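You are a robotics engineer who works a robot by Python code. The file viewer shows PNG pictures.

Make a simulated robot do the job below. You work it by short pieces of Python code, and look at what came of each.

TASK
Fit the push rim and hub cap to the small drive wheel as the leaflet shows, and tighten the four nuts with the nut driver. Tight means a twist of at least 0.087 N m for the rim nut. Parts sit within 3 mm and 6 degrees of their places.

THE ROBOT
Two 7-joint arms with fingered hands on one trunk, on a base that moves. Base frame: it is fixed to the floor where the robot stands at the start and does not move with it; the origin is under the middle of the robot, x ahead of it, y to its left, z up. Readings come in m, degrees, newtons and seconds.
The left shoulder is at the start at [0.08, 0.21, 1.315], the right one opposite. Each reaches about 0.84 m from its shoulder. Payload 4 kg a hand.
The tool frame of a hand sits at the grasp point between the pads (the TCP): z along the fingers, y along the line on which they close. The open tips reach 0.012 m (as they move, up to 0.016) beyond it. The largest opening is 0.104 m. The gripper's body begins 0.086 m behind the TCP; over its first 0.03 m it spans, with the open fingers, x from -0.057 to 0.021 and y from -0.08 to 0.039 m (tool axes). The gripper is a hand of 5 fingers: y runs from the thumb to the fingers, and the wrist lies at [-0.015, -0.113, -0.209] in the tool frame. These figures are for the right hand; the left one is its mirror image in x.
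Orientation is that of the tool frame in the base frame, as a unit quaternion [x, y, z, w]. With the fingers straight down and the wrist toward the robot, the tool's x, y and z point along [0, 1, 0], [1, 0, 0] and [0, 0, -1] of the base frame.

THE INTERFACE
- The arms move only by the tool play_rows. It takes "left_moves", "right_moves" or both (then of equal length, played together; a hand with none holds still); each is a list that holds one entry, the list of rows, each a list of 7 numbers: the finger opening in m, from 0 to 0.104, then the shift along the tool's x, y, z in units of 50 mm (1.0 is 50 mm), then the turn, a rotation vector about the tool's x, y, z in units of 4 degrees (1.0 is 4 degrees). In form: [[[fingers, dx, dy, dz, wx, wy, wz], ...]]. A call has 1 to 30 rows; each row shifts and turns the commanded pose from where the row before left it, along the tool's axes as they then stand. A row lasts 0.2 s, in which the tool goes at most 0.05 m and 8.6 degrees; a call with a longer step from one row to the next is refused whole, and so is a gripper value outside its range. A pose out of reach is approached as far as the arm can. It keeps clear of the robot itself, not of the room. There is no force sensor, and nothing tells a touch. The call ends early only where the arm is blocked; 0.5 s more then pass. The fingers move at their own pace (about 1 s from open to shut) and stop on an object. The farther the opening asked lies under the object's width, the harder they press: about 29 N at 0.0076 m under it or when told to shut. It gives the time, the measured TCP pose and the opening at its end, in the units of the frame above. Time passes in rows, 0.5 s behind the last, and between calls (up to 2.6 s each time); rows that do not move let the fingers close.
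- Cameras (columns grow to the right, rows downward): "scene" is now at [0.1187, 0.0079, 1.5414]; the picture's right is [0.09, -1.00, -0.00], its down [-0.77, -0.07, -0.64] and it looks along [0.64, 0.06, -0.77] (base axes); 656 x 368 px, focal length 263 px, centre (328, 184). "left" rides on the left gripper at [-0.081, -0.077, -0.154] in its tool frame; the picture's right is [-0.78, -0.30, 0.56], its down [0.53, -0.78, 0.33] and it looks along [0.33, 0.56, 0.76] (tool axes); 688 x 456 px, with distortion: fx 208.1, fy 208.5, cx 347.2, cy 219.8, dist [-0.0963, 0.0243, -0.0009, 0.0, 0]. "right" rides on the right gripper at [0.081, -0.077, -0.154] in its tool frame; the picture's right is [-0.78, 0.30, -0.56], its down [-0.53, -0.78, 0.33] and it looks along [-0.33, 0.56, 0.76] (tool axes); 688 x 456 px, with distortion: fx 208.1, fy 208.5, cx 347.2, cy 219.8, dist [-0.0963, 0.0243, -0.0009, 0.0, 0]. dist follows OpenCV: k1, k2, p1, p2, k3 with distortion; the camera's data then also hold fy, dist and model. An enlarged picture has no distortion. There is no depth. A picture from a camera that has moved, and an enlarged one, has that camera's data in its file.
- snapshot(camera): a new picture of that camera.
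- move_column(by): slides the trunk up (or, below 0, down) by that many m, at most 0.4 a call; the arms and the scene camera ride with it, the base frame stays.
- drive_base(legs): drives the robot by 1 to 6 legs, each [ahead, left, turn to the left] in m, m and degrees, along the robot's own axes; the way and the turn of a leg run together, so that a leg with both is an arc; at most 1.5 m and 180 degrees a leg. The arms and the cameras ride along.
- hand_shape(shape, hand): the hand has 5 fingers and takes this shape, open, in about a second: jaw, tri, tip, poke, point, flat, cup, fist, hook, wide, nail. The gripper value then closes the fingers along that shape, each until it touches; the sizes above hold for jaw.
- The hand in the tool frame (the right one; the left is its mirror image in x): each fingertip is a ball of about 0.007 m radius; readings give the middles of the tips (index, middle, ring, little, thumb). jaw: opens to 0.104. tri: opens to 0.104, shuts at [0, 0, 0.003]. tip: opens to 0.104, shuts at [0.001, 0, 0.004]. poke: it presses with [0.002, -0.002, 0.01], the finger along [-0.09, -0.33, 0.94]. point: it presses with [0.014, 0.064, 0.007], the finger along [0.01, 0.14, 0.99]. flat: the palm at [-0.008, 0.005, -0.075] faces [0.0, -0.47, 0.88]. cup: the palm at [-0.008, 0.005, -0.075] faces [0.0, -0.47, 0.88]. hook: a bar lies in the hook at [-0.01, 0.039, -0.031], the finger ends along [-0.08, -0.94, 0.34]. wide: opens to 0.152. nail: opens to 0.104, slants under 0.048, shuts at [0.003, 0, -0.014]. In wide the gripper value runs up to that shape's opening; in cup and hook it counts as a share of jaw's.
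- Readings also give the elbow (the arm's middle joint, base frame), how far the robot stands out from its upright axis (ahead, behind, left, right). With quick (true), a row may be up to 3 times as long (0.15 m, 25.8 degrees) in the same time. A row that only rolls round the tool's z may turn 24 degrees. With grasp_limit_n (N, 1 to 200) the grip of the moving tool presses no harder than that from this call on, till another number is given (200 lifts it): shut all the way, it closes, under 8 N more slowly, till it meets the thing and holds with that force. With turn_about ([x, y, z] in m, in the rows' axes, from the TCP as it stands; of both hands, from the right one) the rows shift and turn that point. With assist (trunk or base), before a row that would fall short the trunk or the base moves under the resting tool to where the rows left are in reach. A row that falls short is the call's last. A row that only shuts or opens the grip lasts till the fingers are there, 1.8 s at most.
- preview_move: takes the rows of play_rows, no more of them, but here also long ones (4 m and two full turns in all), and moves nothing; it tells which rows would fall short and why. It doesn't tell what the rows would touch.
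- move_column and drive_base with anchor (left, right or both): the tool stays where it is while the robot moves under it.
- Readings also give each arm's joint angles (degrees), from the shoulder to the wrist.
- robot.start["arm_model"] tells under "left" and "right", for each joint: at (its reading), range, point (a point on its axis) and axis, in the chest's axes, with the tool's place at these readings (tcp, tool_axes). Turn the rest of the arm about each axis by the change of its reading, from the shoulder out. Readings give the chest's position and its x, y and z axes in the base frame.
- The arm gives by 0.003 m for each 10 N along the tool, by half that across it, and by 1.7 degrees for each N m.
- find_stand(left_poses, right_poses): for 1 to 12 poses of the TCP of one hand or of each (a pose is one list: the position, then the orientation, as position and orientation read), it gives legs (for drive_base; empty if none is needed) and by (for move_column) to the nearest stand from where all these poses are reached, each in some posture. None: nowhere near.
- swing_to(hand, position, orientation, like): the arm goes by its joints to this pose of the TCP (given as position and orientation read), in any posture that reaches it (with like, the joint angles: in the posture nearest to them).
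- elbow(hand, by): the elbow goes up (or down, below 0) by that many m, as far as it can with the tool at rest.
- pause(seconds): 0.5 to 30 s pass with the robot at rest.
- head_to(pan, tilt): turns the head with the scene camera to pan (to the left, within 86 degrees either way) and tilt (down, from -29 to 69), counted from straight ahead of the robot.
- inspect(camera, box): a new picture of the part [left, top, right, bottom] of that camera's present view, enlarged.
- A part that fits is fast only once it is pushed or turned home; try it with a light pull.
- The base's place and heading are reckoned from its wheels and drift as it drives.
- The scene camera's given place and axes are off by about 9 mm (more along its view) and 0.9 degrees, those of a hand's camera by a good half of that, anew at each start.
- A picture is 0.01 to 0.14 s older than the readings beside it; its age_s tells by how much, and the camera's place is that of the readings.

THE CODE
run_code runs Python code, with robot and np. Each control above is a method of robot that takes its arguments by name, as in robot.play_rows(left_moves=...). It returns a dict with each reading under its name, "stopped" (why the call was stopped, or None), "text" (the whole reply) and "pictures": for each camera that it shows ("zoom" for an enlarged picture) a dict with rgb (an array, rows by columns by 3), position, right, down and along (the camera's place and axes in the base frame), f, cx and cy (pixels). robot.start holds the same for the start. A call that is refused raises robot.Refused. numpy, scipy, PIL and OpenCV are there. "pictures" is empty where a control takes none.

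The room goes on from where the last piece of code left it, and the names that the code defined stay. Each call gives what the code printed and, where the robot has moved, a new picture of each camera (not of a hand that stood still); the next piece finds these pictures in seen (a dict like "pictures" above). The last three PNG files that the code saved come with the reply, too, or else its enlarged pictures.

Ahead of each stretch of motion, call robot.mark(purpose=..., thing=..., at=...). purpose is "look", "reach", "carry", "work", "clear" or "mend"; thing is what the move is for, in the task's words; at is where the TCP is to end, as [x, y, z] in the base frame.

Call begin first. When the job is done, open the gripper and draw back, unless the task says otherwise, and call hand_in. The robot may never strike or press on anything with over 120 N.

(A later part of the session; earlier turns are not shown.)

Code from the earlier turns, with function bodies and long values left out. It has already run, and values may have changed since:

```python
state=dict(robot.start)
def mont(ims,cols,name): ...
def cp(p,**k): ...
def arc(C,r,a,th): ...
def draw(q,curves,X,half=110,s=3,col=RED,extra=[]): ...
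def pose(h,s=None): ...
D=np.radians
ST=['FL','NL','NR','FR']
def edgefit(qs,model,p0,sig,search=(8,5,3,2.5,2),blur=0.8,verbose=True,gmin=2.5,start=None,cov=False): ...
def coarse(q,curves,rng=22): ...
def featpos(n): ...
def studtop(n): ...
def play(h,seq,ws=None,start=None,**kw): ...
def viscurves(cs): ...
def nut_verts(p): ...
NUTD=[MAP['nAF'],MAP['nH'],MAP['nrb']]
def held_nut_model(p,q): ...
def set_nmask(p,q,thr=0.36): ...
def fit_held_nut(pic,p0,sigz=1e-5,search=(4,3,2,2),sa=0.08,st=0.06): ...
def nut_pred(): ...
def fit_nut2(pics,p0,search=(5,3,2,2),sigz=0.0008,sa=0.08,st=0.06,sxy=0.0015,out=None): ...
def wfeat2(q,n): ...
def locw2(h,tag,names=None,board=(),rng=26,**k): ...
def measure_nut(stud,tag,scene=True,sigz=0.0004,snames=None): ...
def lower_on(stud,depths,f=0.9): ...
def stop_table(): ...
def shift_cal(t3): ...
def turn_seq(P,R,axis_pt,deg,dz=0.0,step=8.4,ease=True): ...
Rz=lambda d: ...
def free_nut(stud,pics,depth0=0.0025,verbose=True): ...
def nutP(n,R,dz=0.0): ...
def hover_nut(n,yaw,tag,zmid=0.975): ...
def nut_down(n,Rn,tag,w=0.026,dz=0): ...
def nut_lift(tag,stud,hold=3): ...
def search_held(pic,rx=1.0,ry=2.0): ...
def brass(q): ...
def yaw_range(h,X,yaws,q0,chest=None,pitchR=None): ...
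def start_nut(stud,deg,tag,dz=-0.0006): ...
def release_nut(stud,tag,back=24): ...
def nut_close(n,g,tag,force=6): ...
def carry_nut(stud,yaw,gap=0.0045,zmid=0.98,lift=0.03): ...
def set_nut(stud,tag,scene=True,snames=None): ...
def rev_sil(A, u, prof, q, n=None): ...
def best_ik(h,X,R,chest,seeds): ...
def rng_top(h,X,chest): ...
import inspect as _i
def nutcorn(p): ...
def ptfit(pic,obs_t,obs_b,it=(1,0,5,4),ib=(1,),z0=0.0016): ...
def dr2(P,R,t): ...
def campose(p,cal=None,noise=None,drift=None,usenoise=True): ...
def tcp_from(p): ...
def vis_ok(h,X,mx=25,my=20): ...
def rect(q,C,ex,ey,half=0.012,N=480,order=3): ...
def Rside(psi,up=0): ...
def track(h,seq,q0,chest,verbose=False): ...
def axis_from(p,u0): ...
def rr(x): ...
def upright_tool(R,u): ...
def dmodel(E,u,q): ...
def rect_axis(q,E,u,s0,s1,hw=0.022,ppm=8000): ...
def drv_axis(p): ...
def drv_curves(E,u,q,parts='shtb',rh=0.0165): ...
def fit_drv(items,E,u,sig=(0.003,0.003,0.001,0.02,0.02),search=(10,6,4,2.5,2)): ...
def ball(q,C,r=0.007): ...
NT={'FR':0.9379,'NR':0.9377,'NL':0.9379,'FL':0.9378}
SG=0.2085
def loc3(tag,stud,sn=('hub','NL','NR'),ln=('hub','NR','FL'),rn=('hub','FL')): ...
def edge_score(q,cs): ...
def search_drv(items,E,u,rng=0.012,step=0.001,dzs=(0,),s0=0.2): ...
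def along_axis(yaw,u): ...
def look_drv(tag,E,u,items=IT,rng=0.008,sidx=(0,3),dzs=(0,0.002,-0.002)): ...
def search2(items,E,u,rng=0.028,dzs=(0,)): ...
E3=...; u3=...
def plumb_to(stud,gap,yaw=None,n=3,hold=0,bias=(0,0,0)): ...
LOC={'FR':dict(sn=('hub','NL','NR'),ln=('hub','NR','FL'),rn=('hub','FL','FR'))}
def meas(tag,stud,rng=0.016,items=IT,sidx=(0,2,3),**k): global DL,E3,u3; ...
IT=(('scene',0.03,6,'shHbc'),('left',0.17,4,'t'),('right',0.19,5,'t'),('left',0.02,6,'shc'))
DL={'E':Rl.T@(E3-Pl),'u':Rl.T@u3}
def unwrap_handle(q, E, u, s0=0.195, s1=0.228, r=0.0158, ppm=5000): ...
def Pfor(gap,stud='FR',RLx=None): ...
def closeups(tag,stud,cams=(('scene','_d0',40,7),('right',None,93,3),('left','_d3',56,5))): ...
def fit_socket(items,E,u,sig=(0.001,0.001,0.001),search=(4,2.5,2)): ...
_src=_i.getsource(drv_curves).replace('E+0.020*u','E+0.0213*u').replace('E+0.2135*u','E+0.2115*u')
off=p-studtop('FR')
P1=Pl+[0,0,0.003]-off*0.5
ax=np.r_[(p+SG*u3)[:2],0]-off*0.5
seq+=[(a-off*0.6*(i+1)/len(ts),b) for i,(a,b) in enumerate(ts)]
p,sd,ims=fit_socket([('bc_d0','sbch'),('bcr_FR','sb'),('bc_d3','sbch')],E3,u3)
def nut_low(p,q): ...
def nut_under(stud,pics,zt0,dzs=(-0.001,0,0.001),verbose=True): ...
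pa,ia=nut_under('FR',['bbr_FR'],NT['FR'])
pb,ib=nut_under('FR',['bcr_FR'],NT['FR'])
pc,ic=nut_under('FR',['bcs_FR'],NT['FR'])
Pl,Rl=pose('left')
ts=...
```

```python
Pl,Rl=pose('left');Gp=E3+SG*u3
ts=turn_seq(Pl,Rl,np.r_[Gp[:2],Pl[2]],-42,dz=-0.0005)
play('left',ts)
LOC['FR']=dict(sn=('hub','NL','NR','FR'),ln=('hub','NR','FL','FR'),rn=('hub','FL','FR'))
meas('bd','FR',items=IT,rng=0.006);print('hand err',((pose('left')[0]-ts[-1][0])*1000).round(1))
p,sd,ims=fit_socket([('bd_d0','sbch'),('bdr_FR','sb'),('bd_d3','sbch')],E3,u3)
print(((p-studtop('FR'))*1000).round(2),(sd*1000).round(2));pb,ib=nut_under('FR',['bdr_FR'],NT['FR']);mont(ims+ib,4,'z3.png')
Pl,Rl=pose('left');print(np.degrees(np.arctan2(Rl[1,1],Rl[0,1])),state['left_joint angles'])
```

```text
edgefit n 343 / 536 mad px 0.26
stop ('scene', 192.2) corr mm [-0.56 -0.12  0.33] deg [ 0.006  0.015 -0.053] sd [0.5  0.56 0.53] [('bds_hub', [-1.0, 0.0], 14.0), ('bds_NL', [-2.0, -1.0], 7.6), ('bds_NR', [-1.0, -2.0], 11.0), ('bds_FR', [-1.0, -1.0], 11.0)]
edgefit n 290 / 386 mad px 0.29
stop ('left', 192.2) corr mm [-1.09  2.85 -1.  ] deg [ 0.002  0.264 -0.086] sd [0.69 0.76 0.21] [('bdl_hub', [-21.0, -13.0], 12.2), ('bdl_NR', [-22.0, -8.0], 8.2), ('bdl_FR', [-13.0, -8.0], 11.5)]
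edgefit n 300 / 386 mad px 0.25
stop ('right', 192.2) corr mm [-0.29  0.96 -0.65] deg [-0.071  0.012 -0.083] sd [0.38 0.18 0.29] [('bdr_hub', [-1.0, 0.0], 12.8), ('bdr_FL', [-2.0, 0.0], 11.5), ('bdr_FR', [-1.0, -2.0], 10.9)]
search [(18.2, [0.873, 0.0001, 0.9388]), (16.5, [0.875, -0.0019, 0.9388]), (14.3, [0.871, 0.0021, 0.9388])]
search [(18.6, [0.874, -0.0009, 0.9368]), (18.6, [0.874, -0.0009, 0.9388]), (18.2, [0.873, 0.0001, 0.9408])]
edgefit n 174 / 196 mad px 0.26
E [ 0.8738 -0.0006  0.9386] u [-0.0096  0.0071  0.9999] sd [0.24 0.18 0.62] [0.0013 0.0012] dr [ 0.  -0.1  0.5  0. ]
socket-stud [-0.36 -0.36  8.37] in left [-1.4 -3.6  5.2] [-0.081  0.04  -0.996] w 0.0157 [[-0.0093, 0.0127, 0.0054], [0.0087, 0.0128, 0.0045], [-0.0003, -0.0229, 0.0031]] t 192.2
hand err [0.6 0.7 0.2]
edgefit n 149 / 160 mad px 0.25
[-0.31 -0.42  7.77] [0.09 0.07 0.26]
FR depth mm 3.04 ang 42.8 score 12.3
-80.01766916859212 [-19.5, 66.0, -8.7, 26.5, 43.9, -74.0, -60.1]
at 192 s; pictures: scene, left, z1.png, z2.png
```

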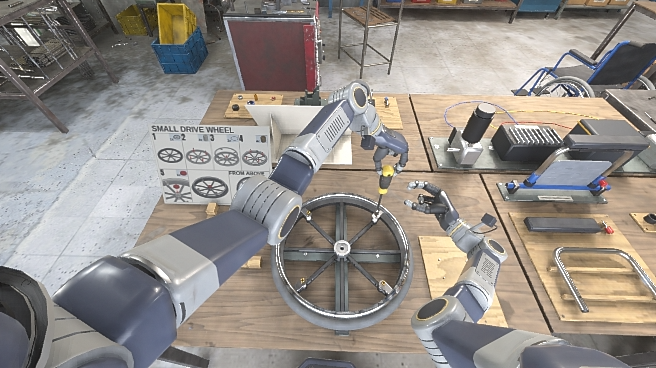

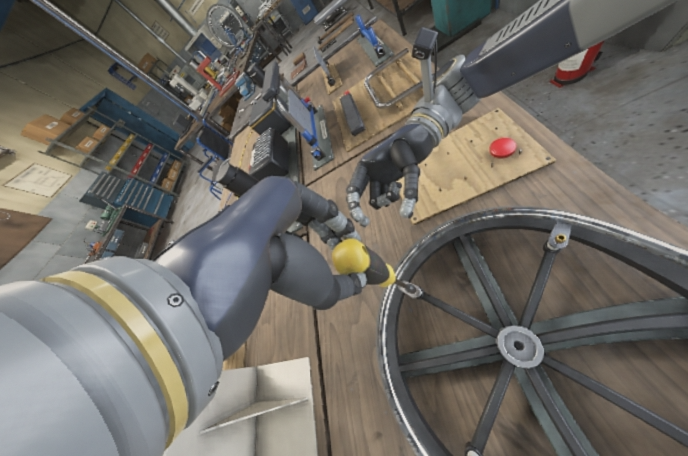

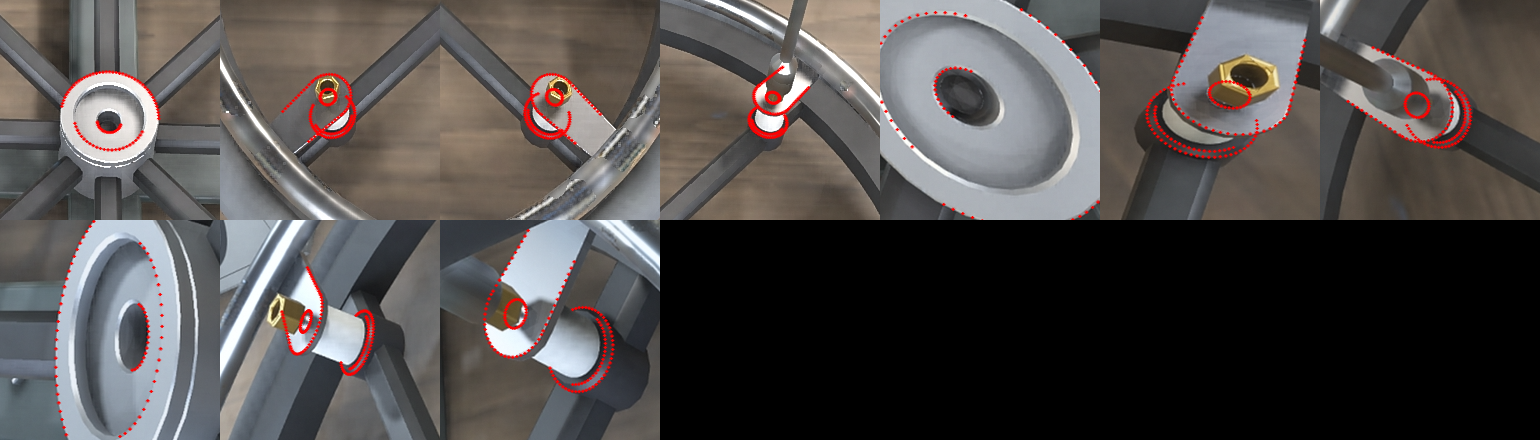

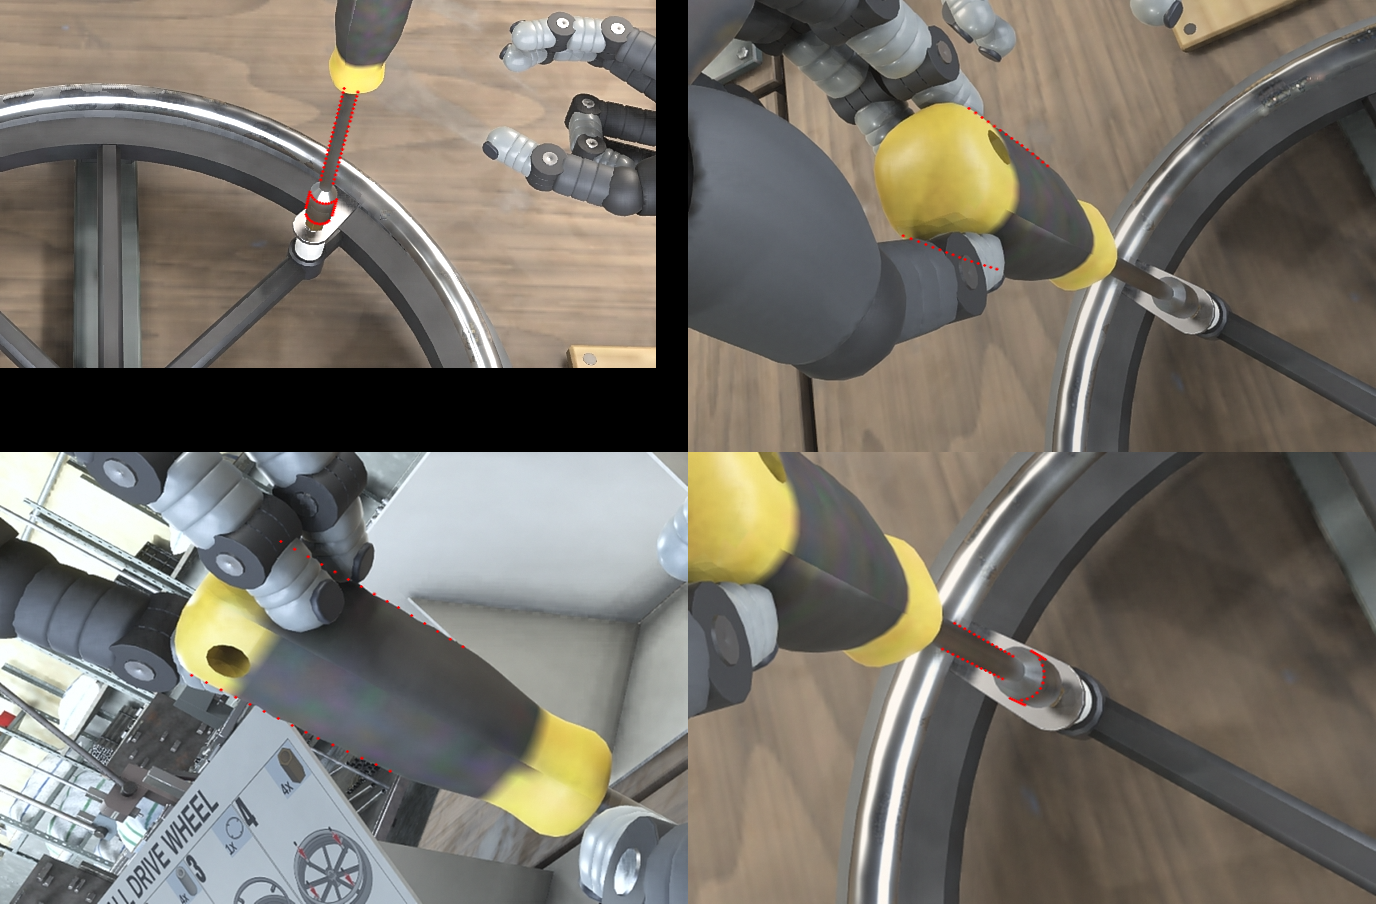

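```python
def yawof(R):return np.degrees(np.arctan2(R[1,1],R[0,1]))
def arc_seq(P,R,S,deg,dz=0.0,step=17.0):
    n=int(np.ceil(abs(deg)/step))+1;w=np.ones(n);w[0]=0.5;w[-1]=0.5
    f=np.cumsum(w)/w.sum();A=np.r_[S[:2],P[2]]
    return [(A+Rz(deg*s)@(P-A)+[0,0,dz*s],Rz(deg*s)@R) for s in f]
# in-hand socket from the close fit
DL['E']=Rl.T@(p-Pl)
S=studtop('FR');RL=upright_tool(Rl,DL['u']);Pu=np.r_[S[:2],p[2]+0.0055]-RL@DL['E']
seq=[(Pl+[0,0,0.003],Rl),(Pu,RL)]+arc_seq(Pu,RL,S,110)
seq+=[seq[-1]]
robot.mark(purpose='work',thing='nut driver',at=seq[-1][0].tolist())
r=play('left',seq,quick=True)
meas('be','FR',items=IT,rng=0.008);print('hand err',((pose('left')[0]-seq[-1][0])*1000).round(1))
pb,ib=nut_under('FR',['ber_FR'],NT['FR']);closeups('be','FR')
Pl,Rl=pose('left');print(yawof(Rl),state['left_joint angles'])
```

```text
edgefit n 304 / 536 mad px 0.27
stop ('scene', 194.9) corr mm [-0.59 -0.23 -0.14] deg [-0.007  0.008 -0.014] sd [0.51 0.56 0.58] [('bes_hub', [1.0, 0.0], 10.8), ('bes_NL', [-2.0, -1.0], 5.0), ('bes_NR', [-1.0, -2.0], 11.0), ('bes_FR', [-1.0, -1.0], 9.4)]
edgefit n 162 / 236 mad px 0.25
stop ('left', 194.9) corr mm [-1.11 -0.49 -1.23] deg [-0.097  0.106  0.045] sd [1.09 0.96 0.76] [('bel_hub', [-4.0, -7.0], 13.4), ('bel_FR', [-5.0, -7.0], 7.3)]
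edgefit n 305 / 386 mad px 0.25
stop ('right', 194.9) corr mm [-0.25  1.09 -0.57] deg [-0.08   0.021 -0.087] sd [0.38 0.18 0.29] [('ber_hub', [-1.0, 1.0], 12.8), ('ber_FL', [-2.0, 0.0], 11.7), ('ber_FR', [0.0, -2.0], 11.2)]
search [(9.3, [0.8748, -0.0025, 0.9415]), (8.1, [0.8688, -0.0065, 0.9416]), (8.0, [0.8748, -0.0005, 0.9415])]
search [(10.3, [0.8748, -0.0015, 0.9395]), (10.1, [0.8748, -0.0015, 0.9415]), (9.4, [0.8748, -0.0025, 0.9435])]
edgefit n 115 / 196 mad px 0.24
E [ 0.8751 -0.0015  0.9406] u [0.0036 0.0049 1.    ] sd [0.13 0.21 0.52] [0.0018 0.003 ] dr [ 0.   0.2 -0.1  0. ]
socket-stud [ 0.92 -1.21 10.35] in left [ 0.2 -2.1  6.6] [-0.077  0.044 -0.996] w 0.0157 [[-0.0087, 0.0135, 0.0036], [0.0095, 0.0117, 0.0046], [-0.0003, -0.0229, 0.0031]] t 194.9
hand err [ 1.1 -2.2 -2.1]
FR depth mm 3.05 ang 42.5 score 11.7
30.361832991732978 [-37.9, 58.7, -12.3, 41.4, -26.5, -85.1, 76.2]
at 195 s; pictures: scene, left, z1.png, z2.png, z3.png
```

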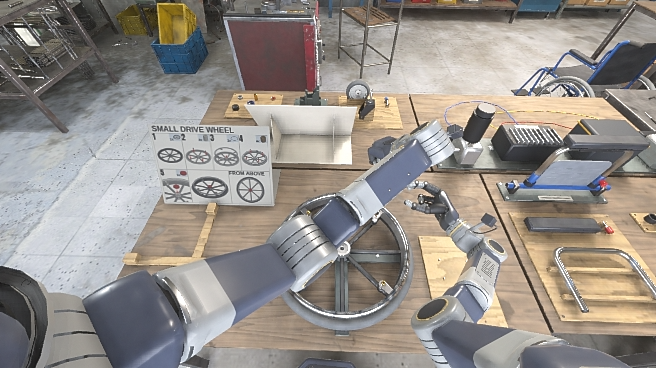

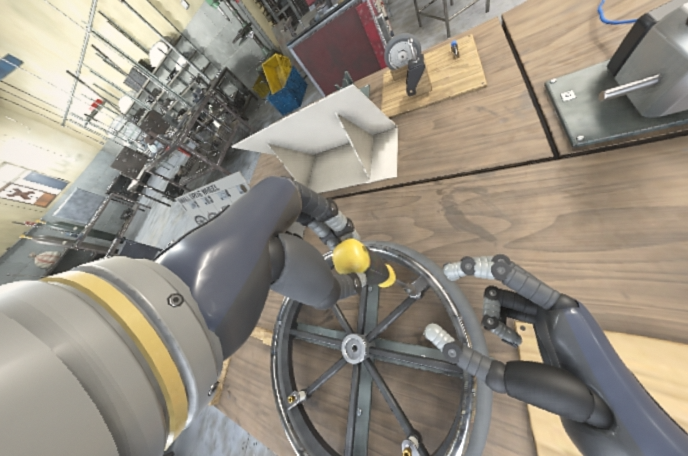

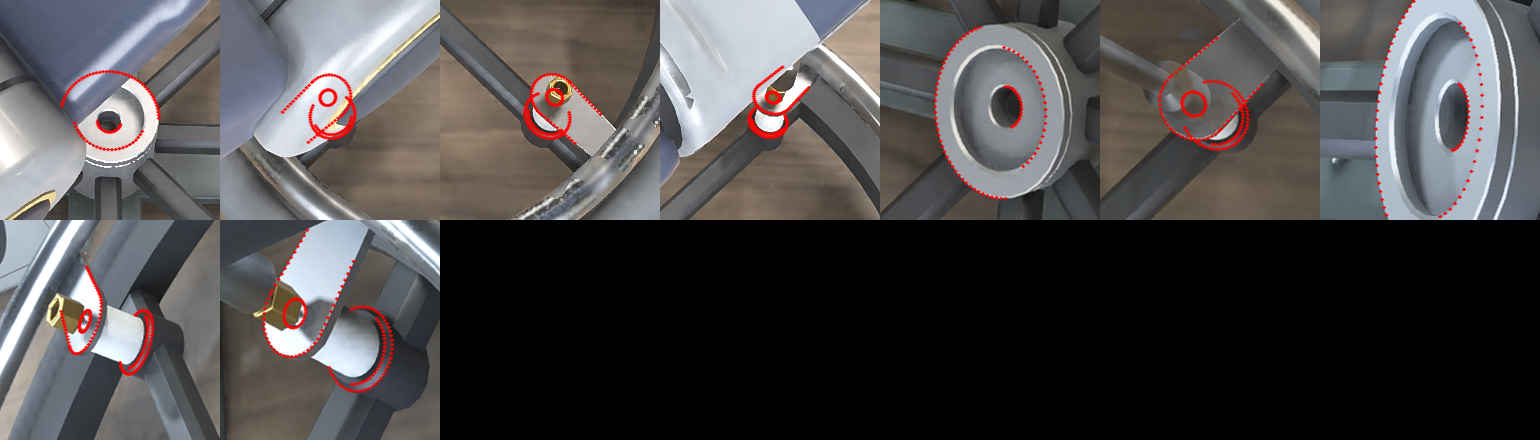

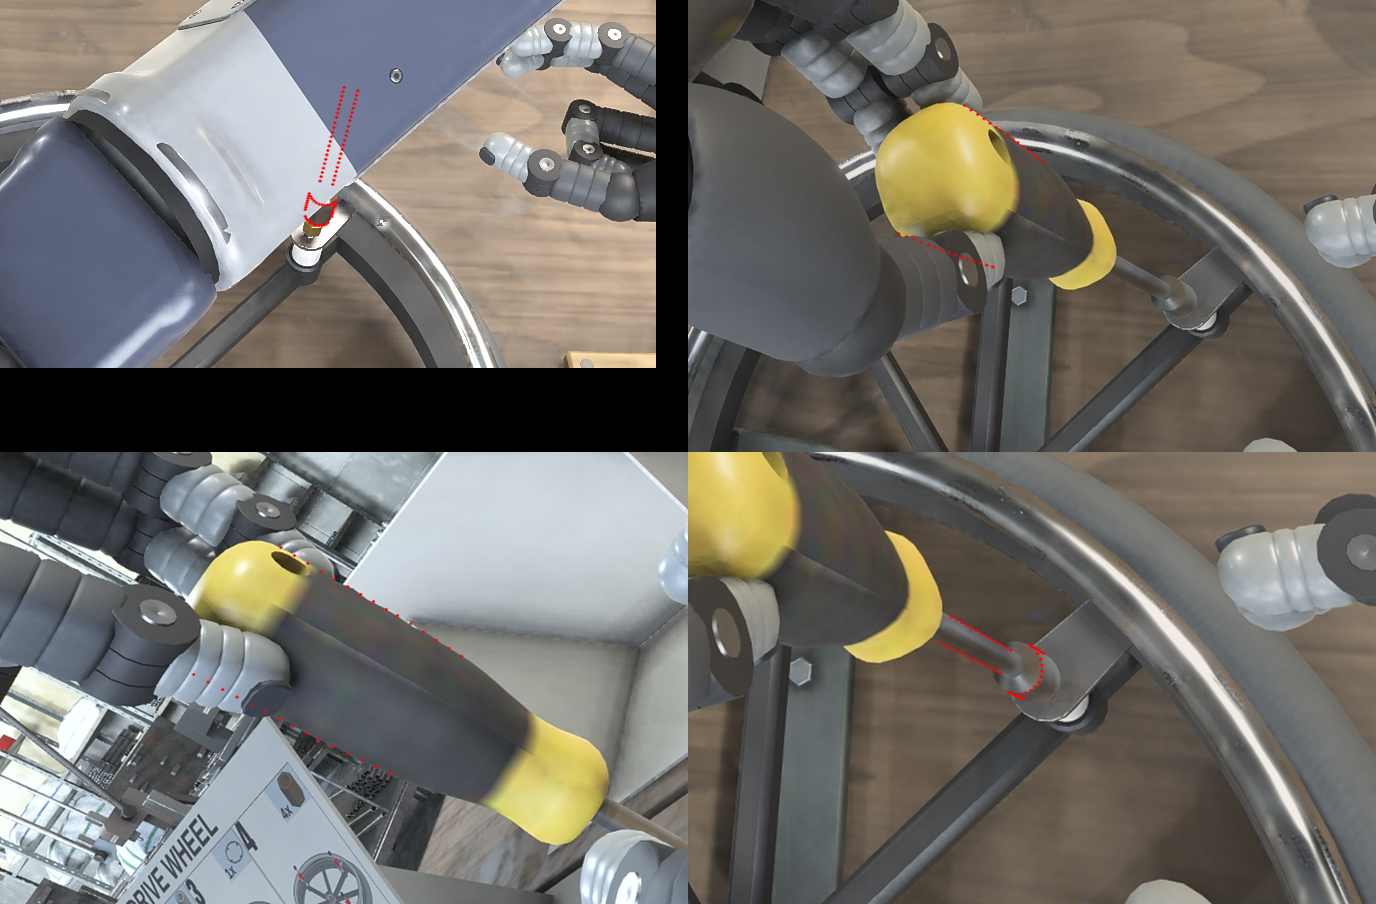

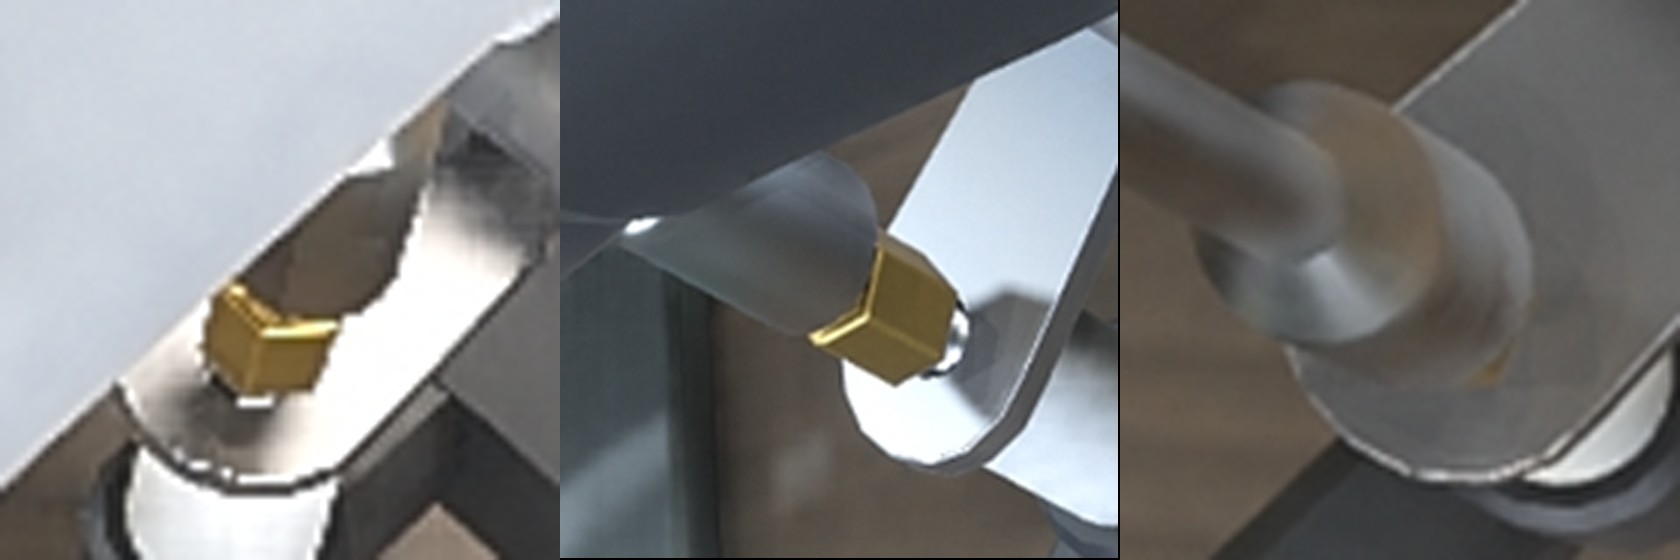

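```python
p,sd,ims=fit_socket([('ber_FR','sb'),('be_d3','sbch')],E3,u3);print(((p-S)*1000).round(2))
Pl,Rl=pose('left');d=np.r_[(S-p)[:2],0];gap=p[2]-(S[2]+0.0076)
P1=Pl+d+[0,0,-gap*0.5];P2=Pl+d+[0,0,-gap-0.0025]
seq=[(P1,Rl),(P2,Rl)]+arc_seq(P2,Rl,S,-110,dz=-0.0003)
r=play('left',seq,quick=True)
meas('bf','FR',items=IT,rng=0.006);print('hand err',((pose('left')[0]-seq[-1][0])*1000).round(1))
p,sd,ims=fit_socket([('bf_d0','sbch'),('bfr_FR','sb'),('bf_d3','sbch')],E3,u3)
print(((p-S)*1000).round(2),(sd*1000).round(2));pb,ib=nut_under('FR',['bfr_FR'],NT['FR']-0.0004);mont(ims,3,'z3.png')
Pl,Rl=pose('left');print(yawof(Rl),state['left_joint angles'])
```

```text
edgefit n 85 / 94 mad px 0.27
[ 0.86 -1.3  10.16]
edgefit n 349 / 536 mad px 0.26
stop ('scene', 197.2) corr mm [-0.68 -0.13  0.58] deg [ 0.005  0.017 -0.054] sd [0.5  0.56 0.52] [('bfs_hub', [-1.0, 0.0], 14.0), ('bfs_NL', [-2.0, -1.0], 7.7), ('bfs_NR', [-1.0, -2.0], 11.3), ('bfs_FR', [-1.0, -1.0], 10.7)]
edgefit n 296 / 386 mad px 0.37
stop ('left', 197.2) corr mm [-1.15  1.75 -0.3 ] deg [-0.093  0.212 -0.161] sd [0.7  0.78 0.21] [('bfl_hub', [-16.0, -6.0], 12.3), ('bfl_NR', [-17.0, -1.0], 8.8), ('bfl_FR', [-10.0, -2.0], 11.4)]
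edgefit n 302 / 386 mad px 0.25
stop ('right', 197.2) corr mm [-0.31  0.92 -0.62] deg [-0.073  0.016 -0.091] sd [0.38 0.18 0.29] [('bfr_hub', [-1.0, 0.0], 12.9), ('bfr_FL', [-2.0, 0.0], 11.5), ('bfr_FR', [-1.0, -2.0], 11.0)]
search [(16.0, [0.8738, -0.0003, 0.9375]), (14.6, [0.8718, 0.0017, 0.9375]), (11.5, [0.8698, 0.0017, 0.9375])]
search [(16.0, [0.8738, -0.0003, 0.9375]), (16.0, [0.8748, -0.0003, 0.9354]), (15.7, [0.8738, 0.0007, 0.9394])]
edgefit n 154 / 196 mad px 0.31
E [0.8733 0.0005 0.9391] u [0.0081 0.0042 1.    ] sd [0.27 0.2  0.62] [0.0016 0.0013] dr [0.  0.8 0.1 0. ]
socket-stud [-0.8   0.73  8.8 ] in left [-0.  -2.6  4.9] [-0.074  0.036 -0.997] w 0.0158 [[-0.0093, 0.0123, 0.0038], [0.0097, 0.0119, 0.0043], [-0.0006, -0.0226, 0.0032]] t 197.2
hand err [0.3 2.3 2.2]
edgefit n 147 / 160 mad px 0.45
[-0.32  0.32  7.55] [0.09 0.08 0.25]
FR depth mm 3.33 ang 53.5 score 11.7
-79.80847619030061 [-19.4, 67.1, -9.3, 24.8, 44.4, -74.1, -59.9]
at 197 s; pictures: scene, left, z1.png, z2.png, z3.png
```

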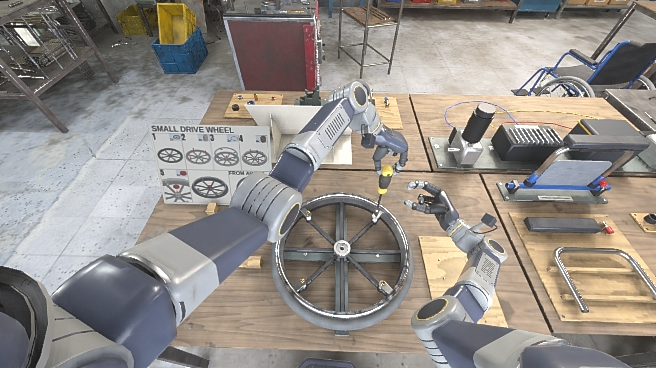

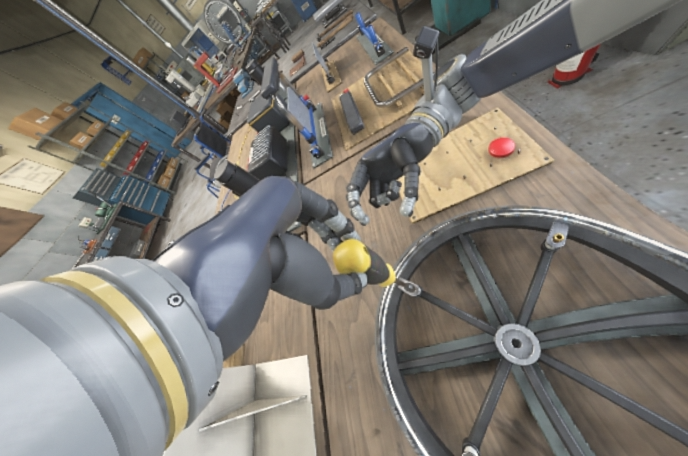

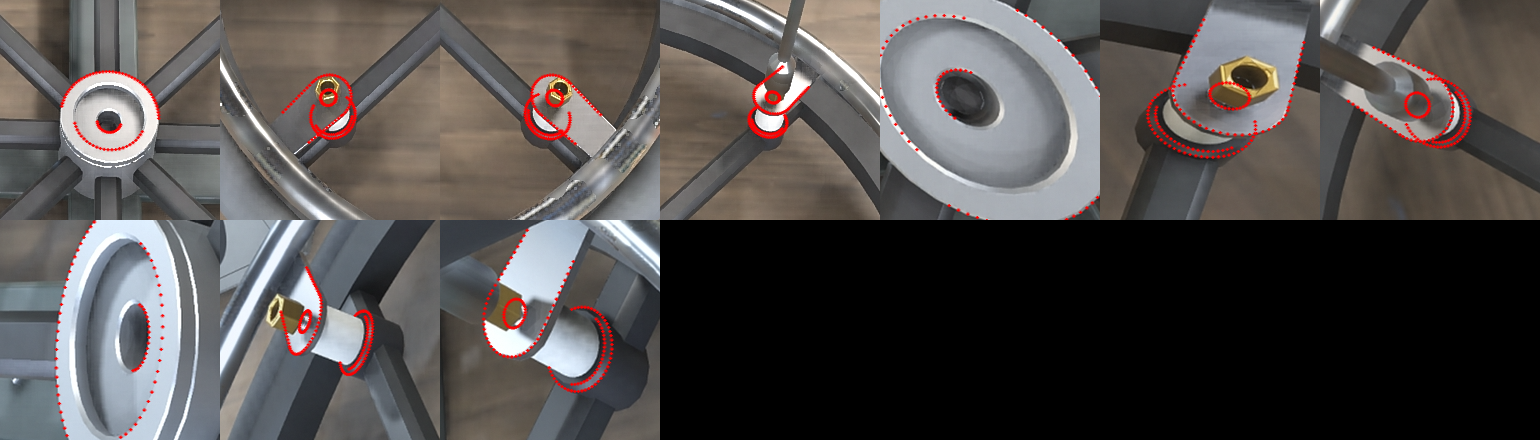

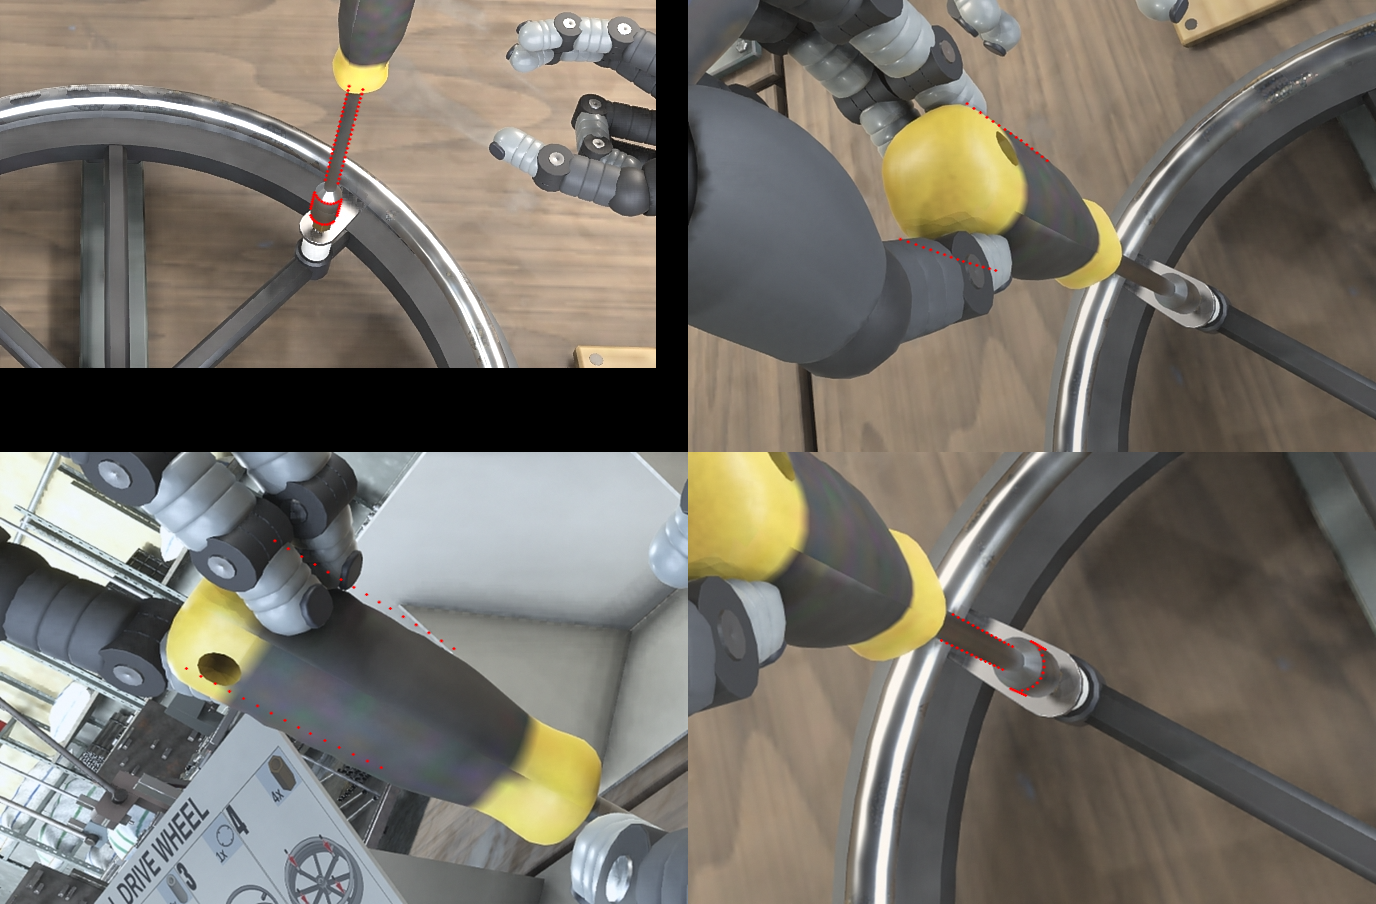

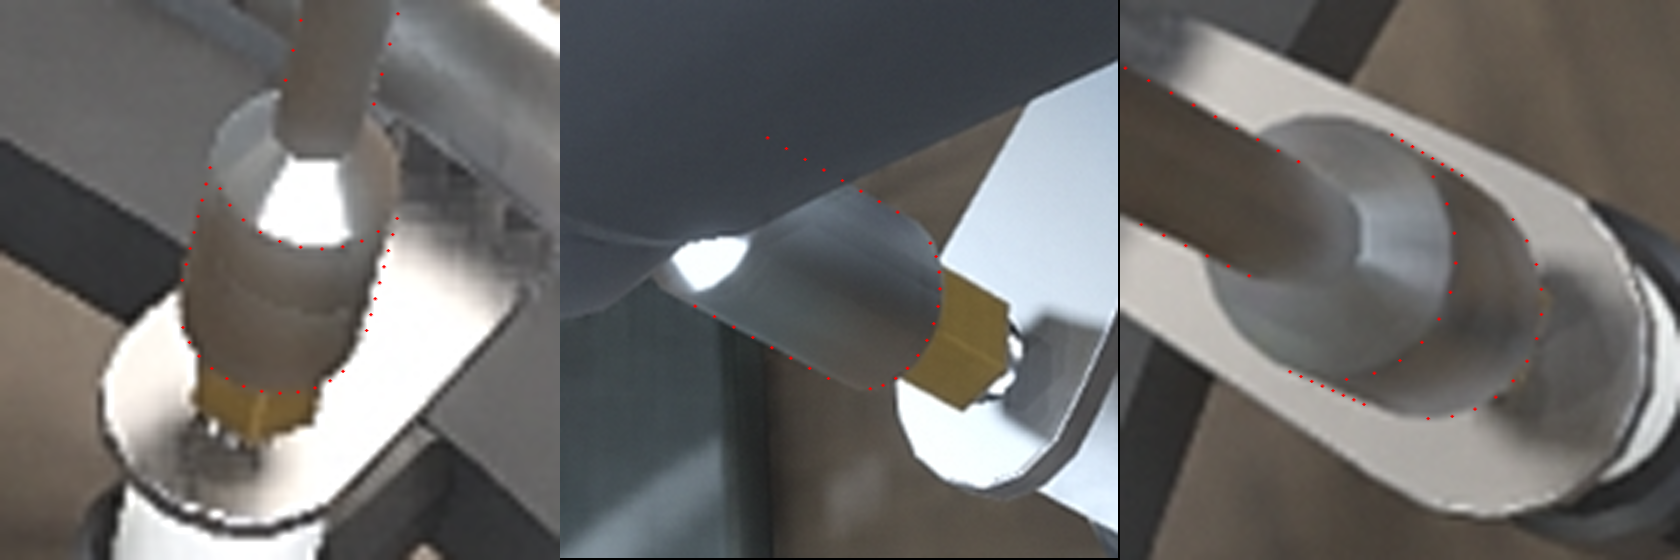

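```python
NOM=[seq[-1][0].copy(),seq[-1][1].copy()]   # nominal commanded pose of the left hand
def cycle(stud,back,fwd,lift=0.0055,step=17.0,extra=0.0,**kw):
    S=studtop(stud);P,R=NOM
    up=np.array([0,0,lift]);a=arc_seq(P+up,R,S,back,step=step)
    a[-1]=(a[-1][0]-0.2*up,a[-1][1])
    Pd,Rd=a[-1][0]-0.8*up-[0,0,extra],a[-1][1]
    seq=[(P+0.8*up,R)]+a+[(Pd,Rd)]+arc_seq(Pd,Rd,S,-fwd,dz=-0.001*fwd/360,step=step)
    r=play('left',seq,start=(P,R),quick=True,**kw);NOM[0],NOM[1]=seq[-1][0].copy(),seq[-1][1].copy();return r
import io,contextlib
def quiet(f,*a,**k):
    with contextlib.redirect_stdout(io.StringIO()):return f(*a,**k)
LOG={n:[] for n in ST}
def chk_right(tag,stud,zt,names=None):
    quiet(locw2,'right',tag,names or ['hub',stud],rng=12,sp=0.0012,sr=0.1)
    pn,im=nut_under(stud,[f'{tag}r_{stud}'],zt,dzs=(-0.0005,0,0.0005),verbose=False)
    S=studtop(stud);ps,sd,ims=quiet(fit_socket,[(f'{tag}r_{stud}','sb')],np.r_[S[:2],pn[2]+0.0004],np.array([0,0,1.]),sig=(0.001,0.001,0.0002))
    return pn,ps,im[0]
zt=pb[2];ang=np.degrees(pb[3]);ims=[]
for k in range(4):
    r=cycle('FR',118,118)
    pn,ps,im=chk_right(f'bg{k}','FR',zt-0.00033);ims.append(im)
    da=(np.degrees(pn[3])-ang+118+30)%60-30;zt=pn[2];ang=np.degrees(pn[3])
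    print(k,'depth',round((S[2]-zt+NUTD[1])*1000,2),'ang',round(ang%60,1),'lag',round(da,1),'socket',((ps-S)*1000).round(1),'w',state['left_width'],'t',state['t'],r.get('stopped'))
    if abs(da)>10 or np.linalg.norm((ps-S)[:2])>0.002 or r.get('stopped'):break
mont(ims,4,'z3.png')
```

```text
0 depth 3.65 ang 15.6 lag 20.2 socket [-0.7  1.   7.1] w 0.0182 t 201.3 None
at 201 s; pictures: scene, z3.png
```

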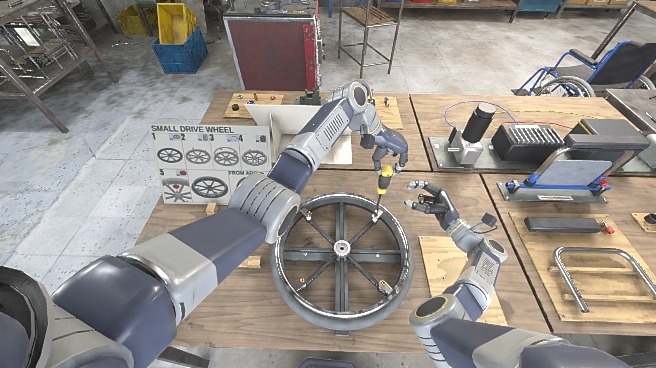

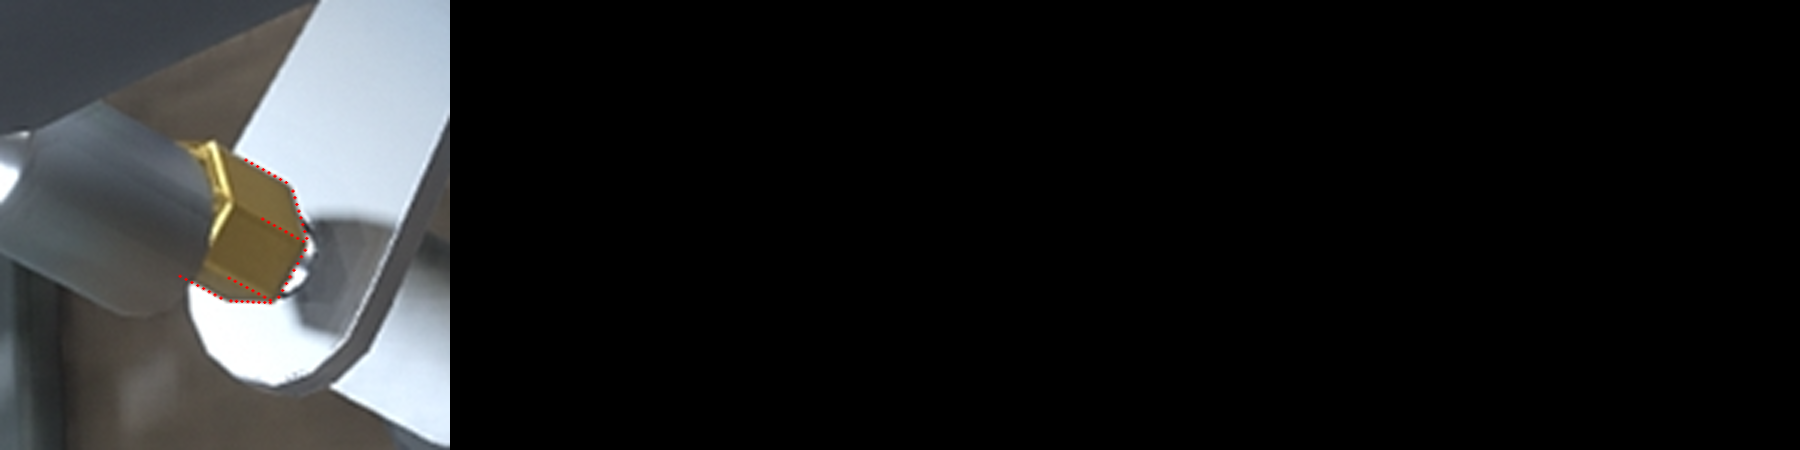

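```python
meas('bh','FR',items=IT,rng=0.01);Pl,Rl=pose('left');print('hand-nom',((Pl-NOM[0])*1000).round(1))
p,sd,ims=fit_socket([('bh_d0','sbch'),('bhr_FR','sb'),('bh_d3','sbch')],E3,u3)
print(((p-S)*1000).round(2),(sd*1000).round(2));mont(ims,3,'z3.png');print(r['text'])
```

```text
edgefit n 341 / 536 mad px 0.26
stop ('scene', 201.3) corr mm [-0.58 -0.17  0.42] deg [ 0.002  0.014 -0.049] sd [0.5  0.56 0.52] [('bhs_hub', [-1.0, 0.0], 14.0), ('bhs_NL', [-2.0, -1.0], 7.9), ('bhs_NR', [-1.0, -2.0], 10.8), ('bhs_FR', [-1.0, -1.0], 10.6)]
edgefit n 292 / 386 mad px 0.3
stop ('left', 201.3) corr mm [-1.1   3.04 -2.3 ] deg [-0.097  0.211 -0.129] sd [0.68 0.78 0.21] [('bhl_hub', [-17.0, -10.0], 12.7), ('bhl_NR', [-17.0, -7.0], 9.1), ('bhl_FR', [-12.0, -6.0], 11.6)]
edgefit n 304 / 386 mad px 0.25
stop ('right', 201.3) corr mm [-0.68  1.32  0.13] deg [-0.017 -0.029 -0.119] sd [0.38 0.18 0.29] [('bhr_hub', [3.0, 1.0], 12.9), ('bhr_FL', [1.0, 2.0], 11.3), ('bhr_FR', [3.0, -1.0], 11.0)]
search [(13.2, [0.8733, 0.0025, 0.9388]), (12.9, [0.8713, 0.0025, 0.9388]), (12.7, [0.8713, 0.0045, 0.9388])]
search [(15.5, [0.8723, 0.0025, 0.9368]), (15.2, [0.8713, 0.0035, 0.9388]), (15.2, [0.8713, 0.0035, 0.9408])]
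edgefit n 162 / 196 mad px 0.26
E [0.872  0.0029 0.9381] u [ 0.0011 -0.0009  1.    ] sd [0.23 0.18 0.62] [0.0014 0.0012] dr [ 0.   0.4 -0.8  0. ]
socket-stud [-2.14  3.14  7.88] in left [-0.3 -3.4  5.6] [-0.081  0.043 -0.996] w 0.0182 [[-0.0093, 0.0123, 0.0038], [0.008, 0.0123, 0.0042], [-0.0009, -0.0229, 0.0033]] t 201.3
hand-nom [-2.1  2.9  2.3]
edgefit n 147 / 160 mad px 0.28
[-2.04  3.06  7.16] [0.08 0.07 0.25]
t: 201.3
left_position: [0.8746, -0.0013, 1.1523]
left_orientation: [0.995, 0.086, -0.037, 0.023]
left_width: 0.0182
left_shape: tri
left_fingertips: [[-0.0093, 0.0123, 0.0038], [0.008, 0.0123, 0.0042], [0.0253, -0.0047, -0.0649], [0.0376, -0.0057, -0.0712], [-0.0009, -0.0229, 0.0033]]
left_joint angles: [-18.8, 66.3, -11.0, 26.4, 45.9, -74.5, -59.5]
left_elbow: [0.6085, 0.2464, 1.325]
right_position: [0.8522, -0.0755, 1.0832]
right_orientation: [0.559, 0.431, 0.562, -0.432]
right_width: 0.0442
right_shape: tri
right_fingertips: [[0.0082, 0.0297, 0.0038], [-0.0094, 0.0299, 0.0045], [-0.0247, -0.0073, -0.0547], [-0.0359, -0.0077, -0.0621], [0.0, -0.031, 0.0038]]
right_joint angles: [-3.6, 26.7, 58.5, 45.8, 70.4, -79.3, -27.7]
right_elbow: [0.4768, -0.0649, 1.1895]
left joints allow a turn about the tool's z of: [10.0, -120.0]
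trunk travel left (down, up): [-0.839, 0.001]
robot x, y, heading: [0.2777, 0.1164, 0.4]
stands out: [0.671, 0.27, 0.29, 0.428]
chest position: [0.2777, 0.1169, 1.4645]
chest axes: [[1.0, 0.0045, -0.0031], [-0.0045, 1.0, 0.0011], [0.0031, -0.0011, 1.0]]
head pan, tilt: [5.4, 50.2]
at 201 s; pictures: z1.png, z2.png, z3.png
```

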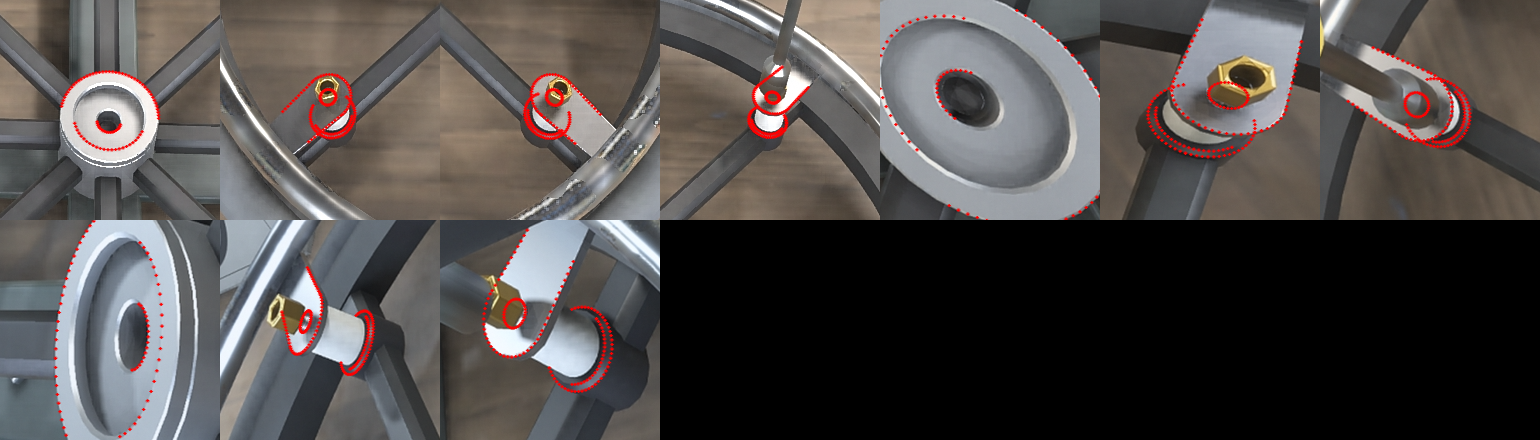

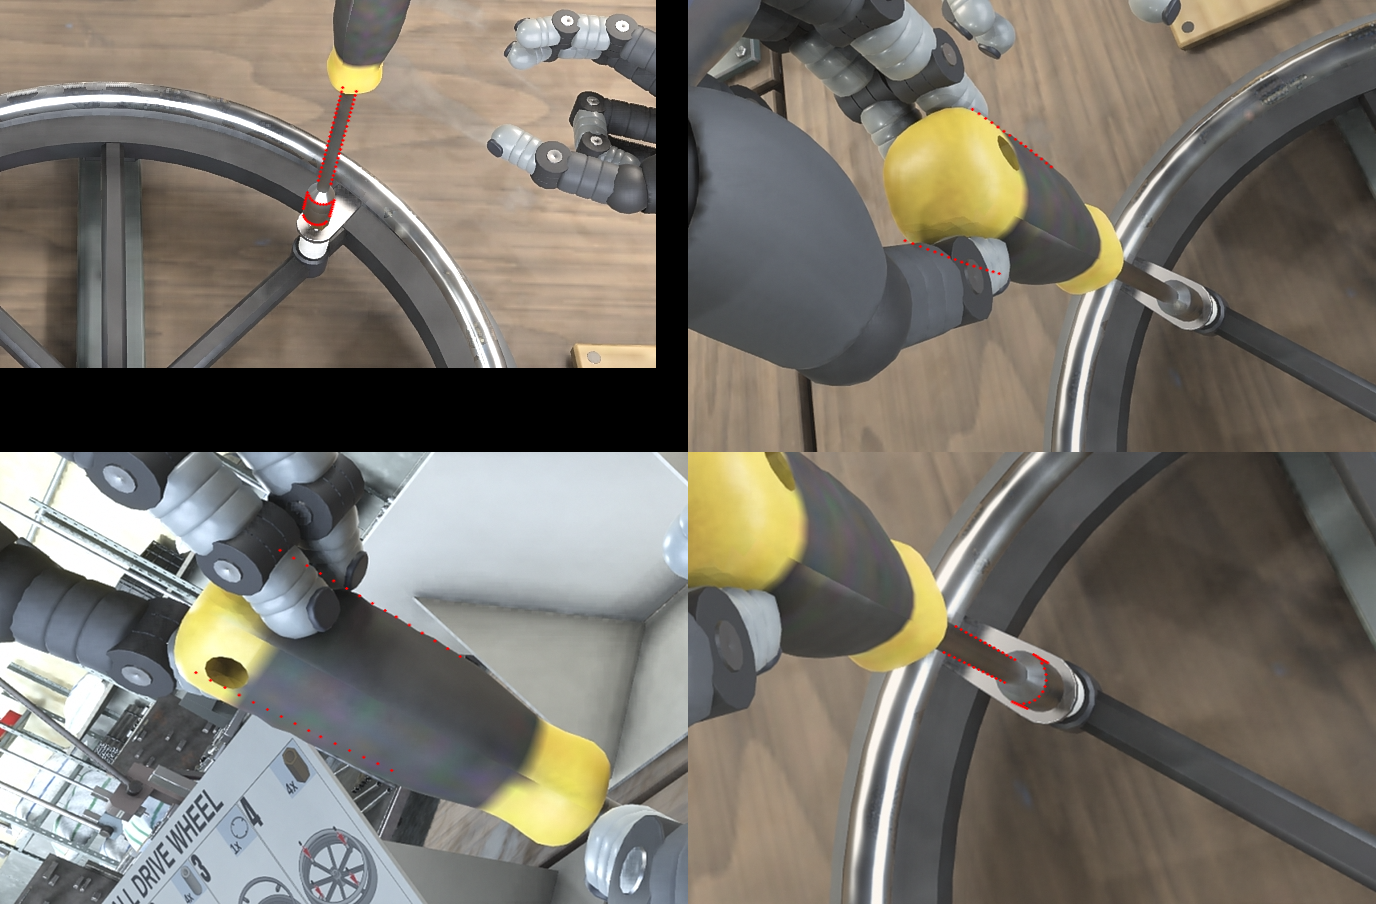

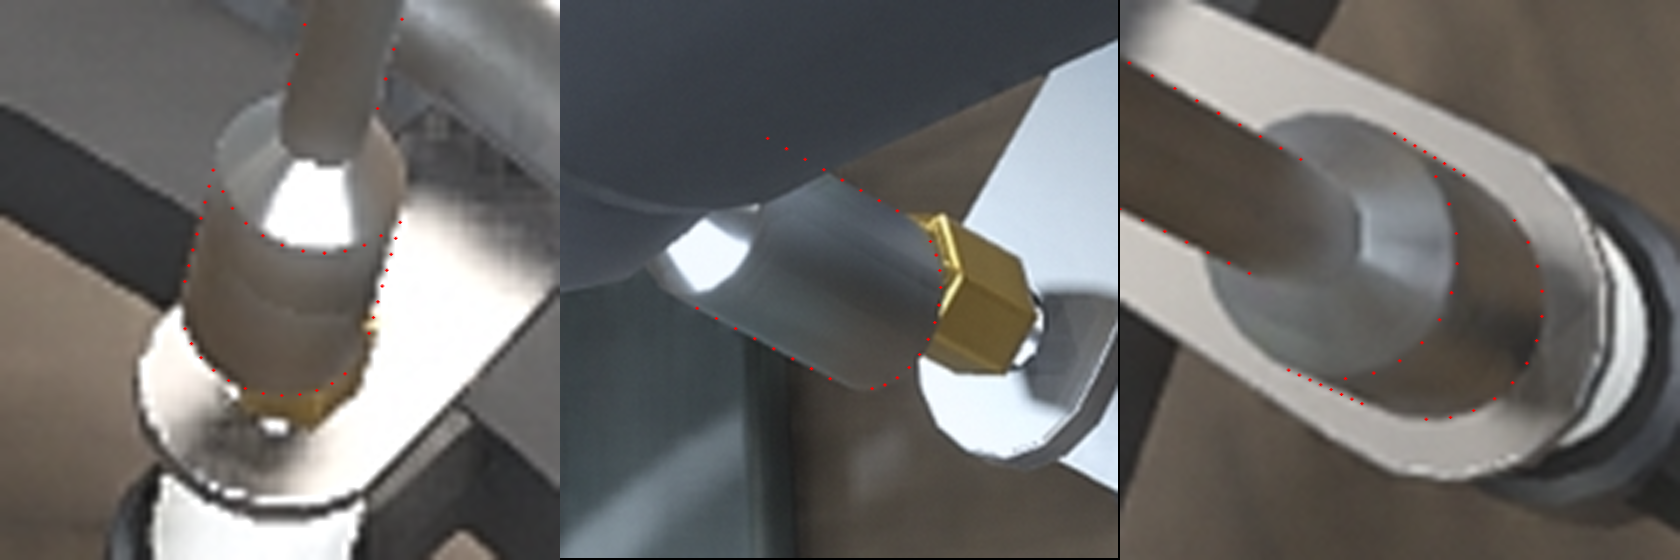

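```python
def lift_return(stud,back,lift=0.0055,step=17.0,shift=(0,0,0)):
    S=studtop(stud);P,R=NOM;up=np.array([0,0,lift])
    a=arc_seq(P+up,R,S,back,step=step);sh=np.array(shift)
    return [(P+0.8*up,R)]+[(x+sh*(i+1)/len(a),y) for i,(x,y) in enumerate(a)]
seq=lift_return('FR',118);r=play('left',seq,start=tuple(NOM),quick=True);NOM[0],NOM[1]=seq[-1][0].copy(),seq[-1][1].copy()
def sock_now(tag,stud,cams=('left','right'),E=None,verbose=True,rng=0.005):
    # localise the cameras on this stud, then find the socket
    its=[]
    Pl,Rl=pose('left')
    for c in cams:
        names=[stud]+[n for n in ['hub'] if vis_ok(c,featpos(n),45,25)]
        if c=='left':quiet(locw2,c,tag,names,rng=30,sp=0.002,sr=0.2)
        elif c=='right':quiet(locw2,c,tag,names,rng=14,sp=0.0012,sr=0.1)
        else:quiet(locw2,c,tag,names)
        its.append((f'{tag}{c[0]}_{stud}',{'left':'sbch','right':RP[0],'scene':'sbch'}[c]))
    Pl,Rl=pose('left');E=Pl+Rl@DL['E'] if E is None else E;u=Rl@DL['u']
    Es,us=quiet(search_drv,its,E,u,rng,0.001)
    p,sd,ims=quiet(fit_socket,its,Es,us,sig=(0.001,0.001,0.001 if len(cams)>1 else 0.0003),search=(3,2,2))
    if verbose:print('socket',((p-studtop(stud))*1000).round(2),'pred',((E-studtop(stud))*1000).round(1),'sd',(sd*1000).round(2),'hand-nom',((Pl-NOM[0])*1000).round(1))
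    return p,ims
RP=['sb']
DL['E']=Rl.T@(p-Pl)
p,ims=sock_now('bi','FR');pn,im=nut_under('FR',['bir_FR'],zt);mont(ims+im,3,'z3.png')
```

```text
socket [ 1.7   0.02 10.13] pred [-0.2 -0.3 10.9] sd [0.1  0.18 0.28] hand-nom [0.9 0.2 0.6]
FR depth mm 3.65 ang 15.3 score 11.7
at 204 s; pictures: scene, left, z3.png
```

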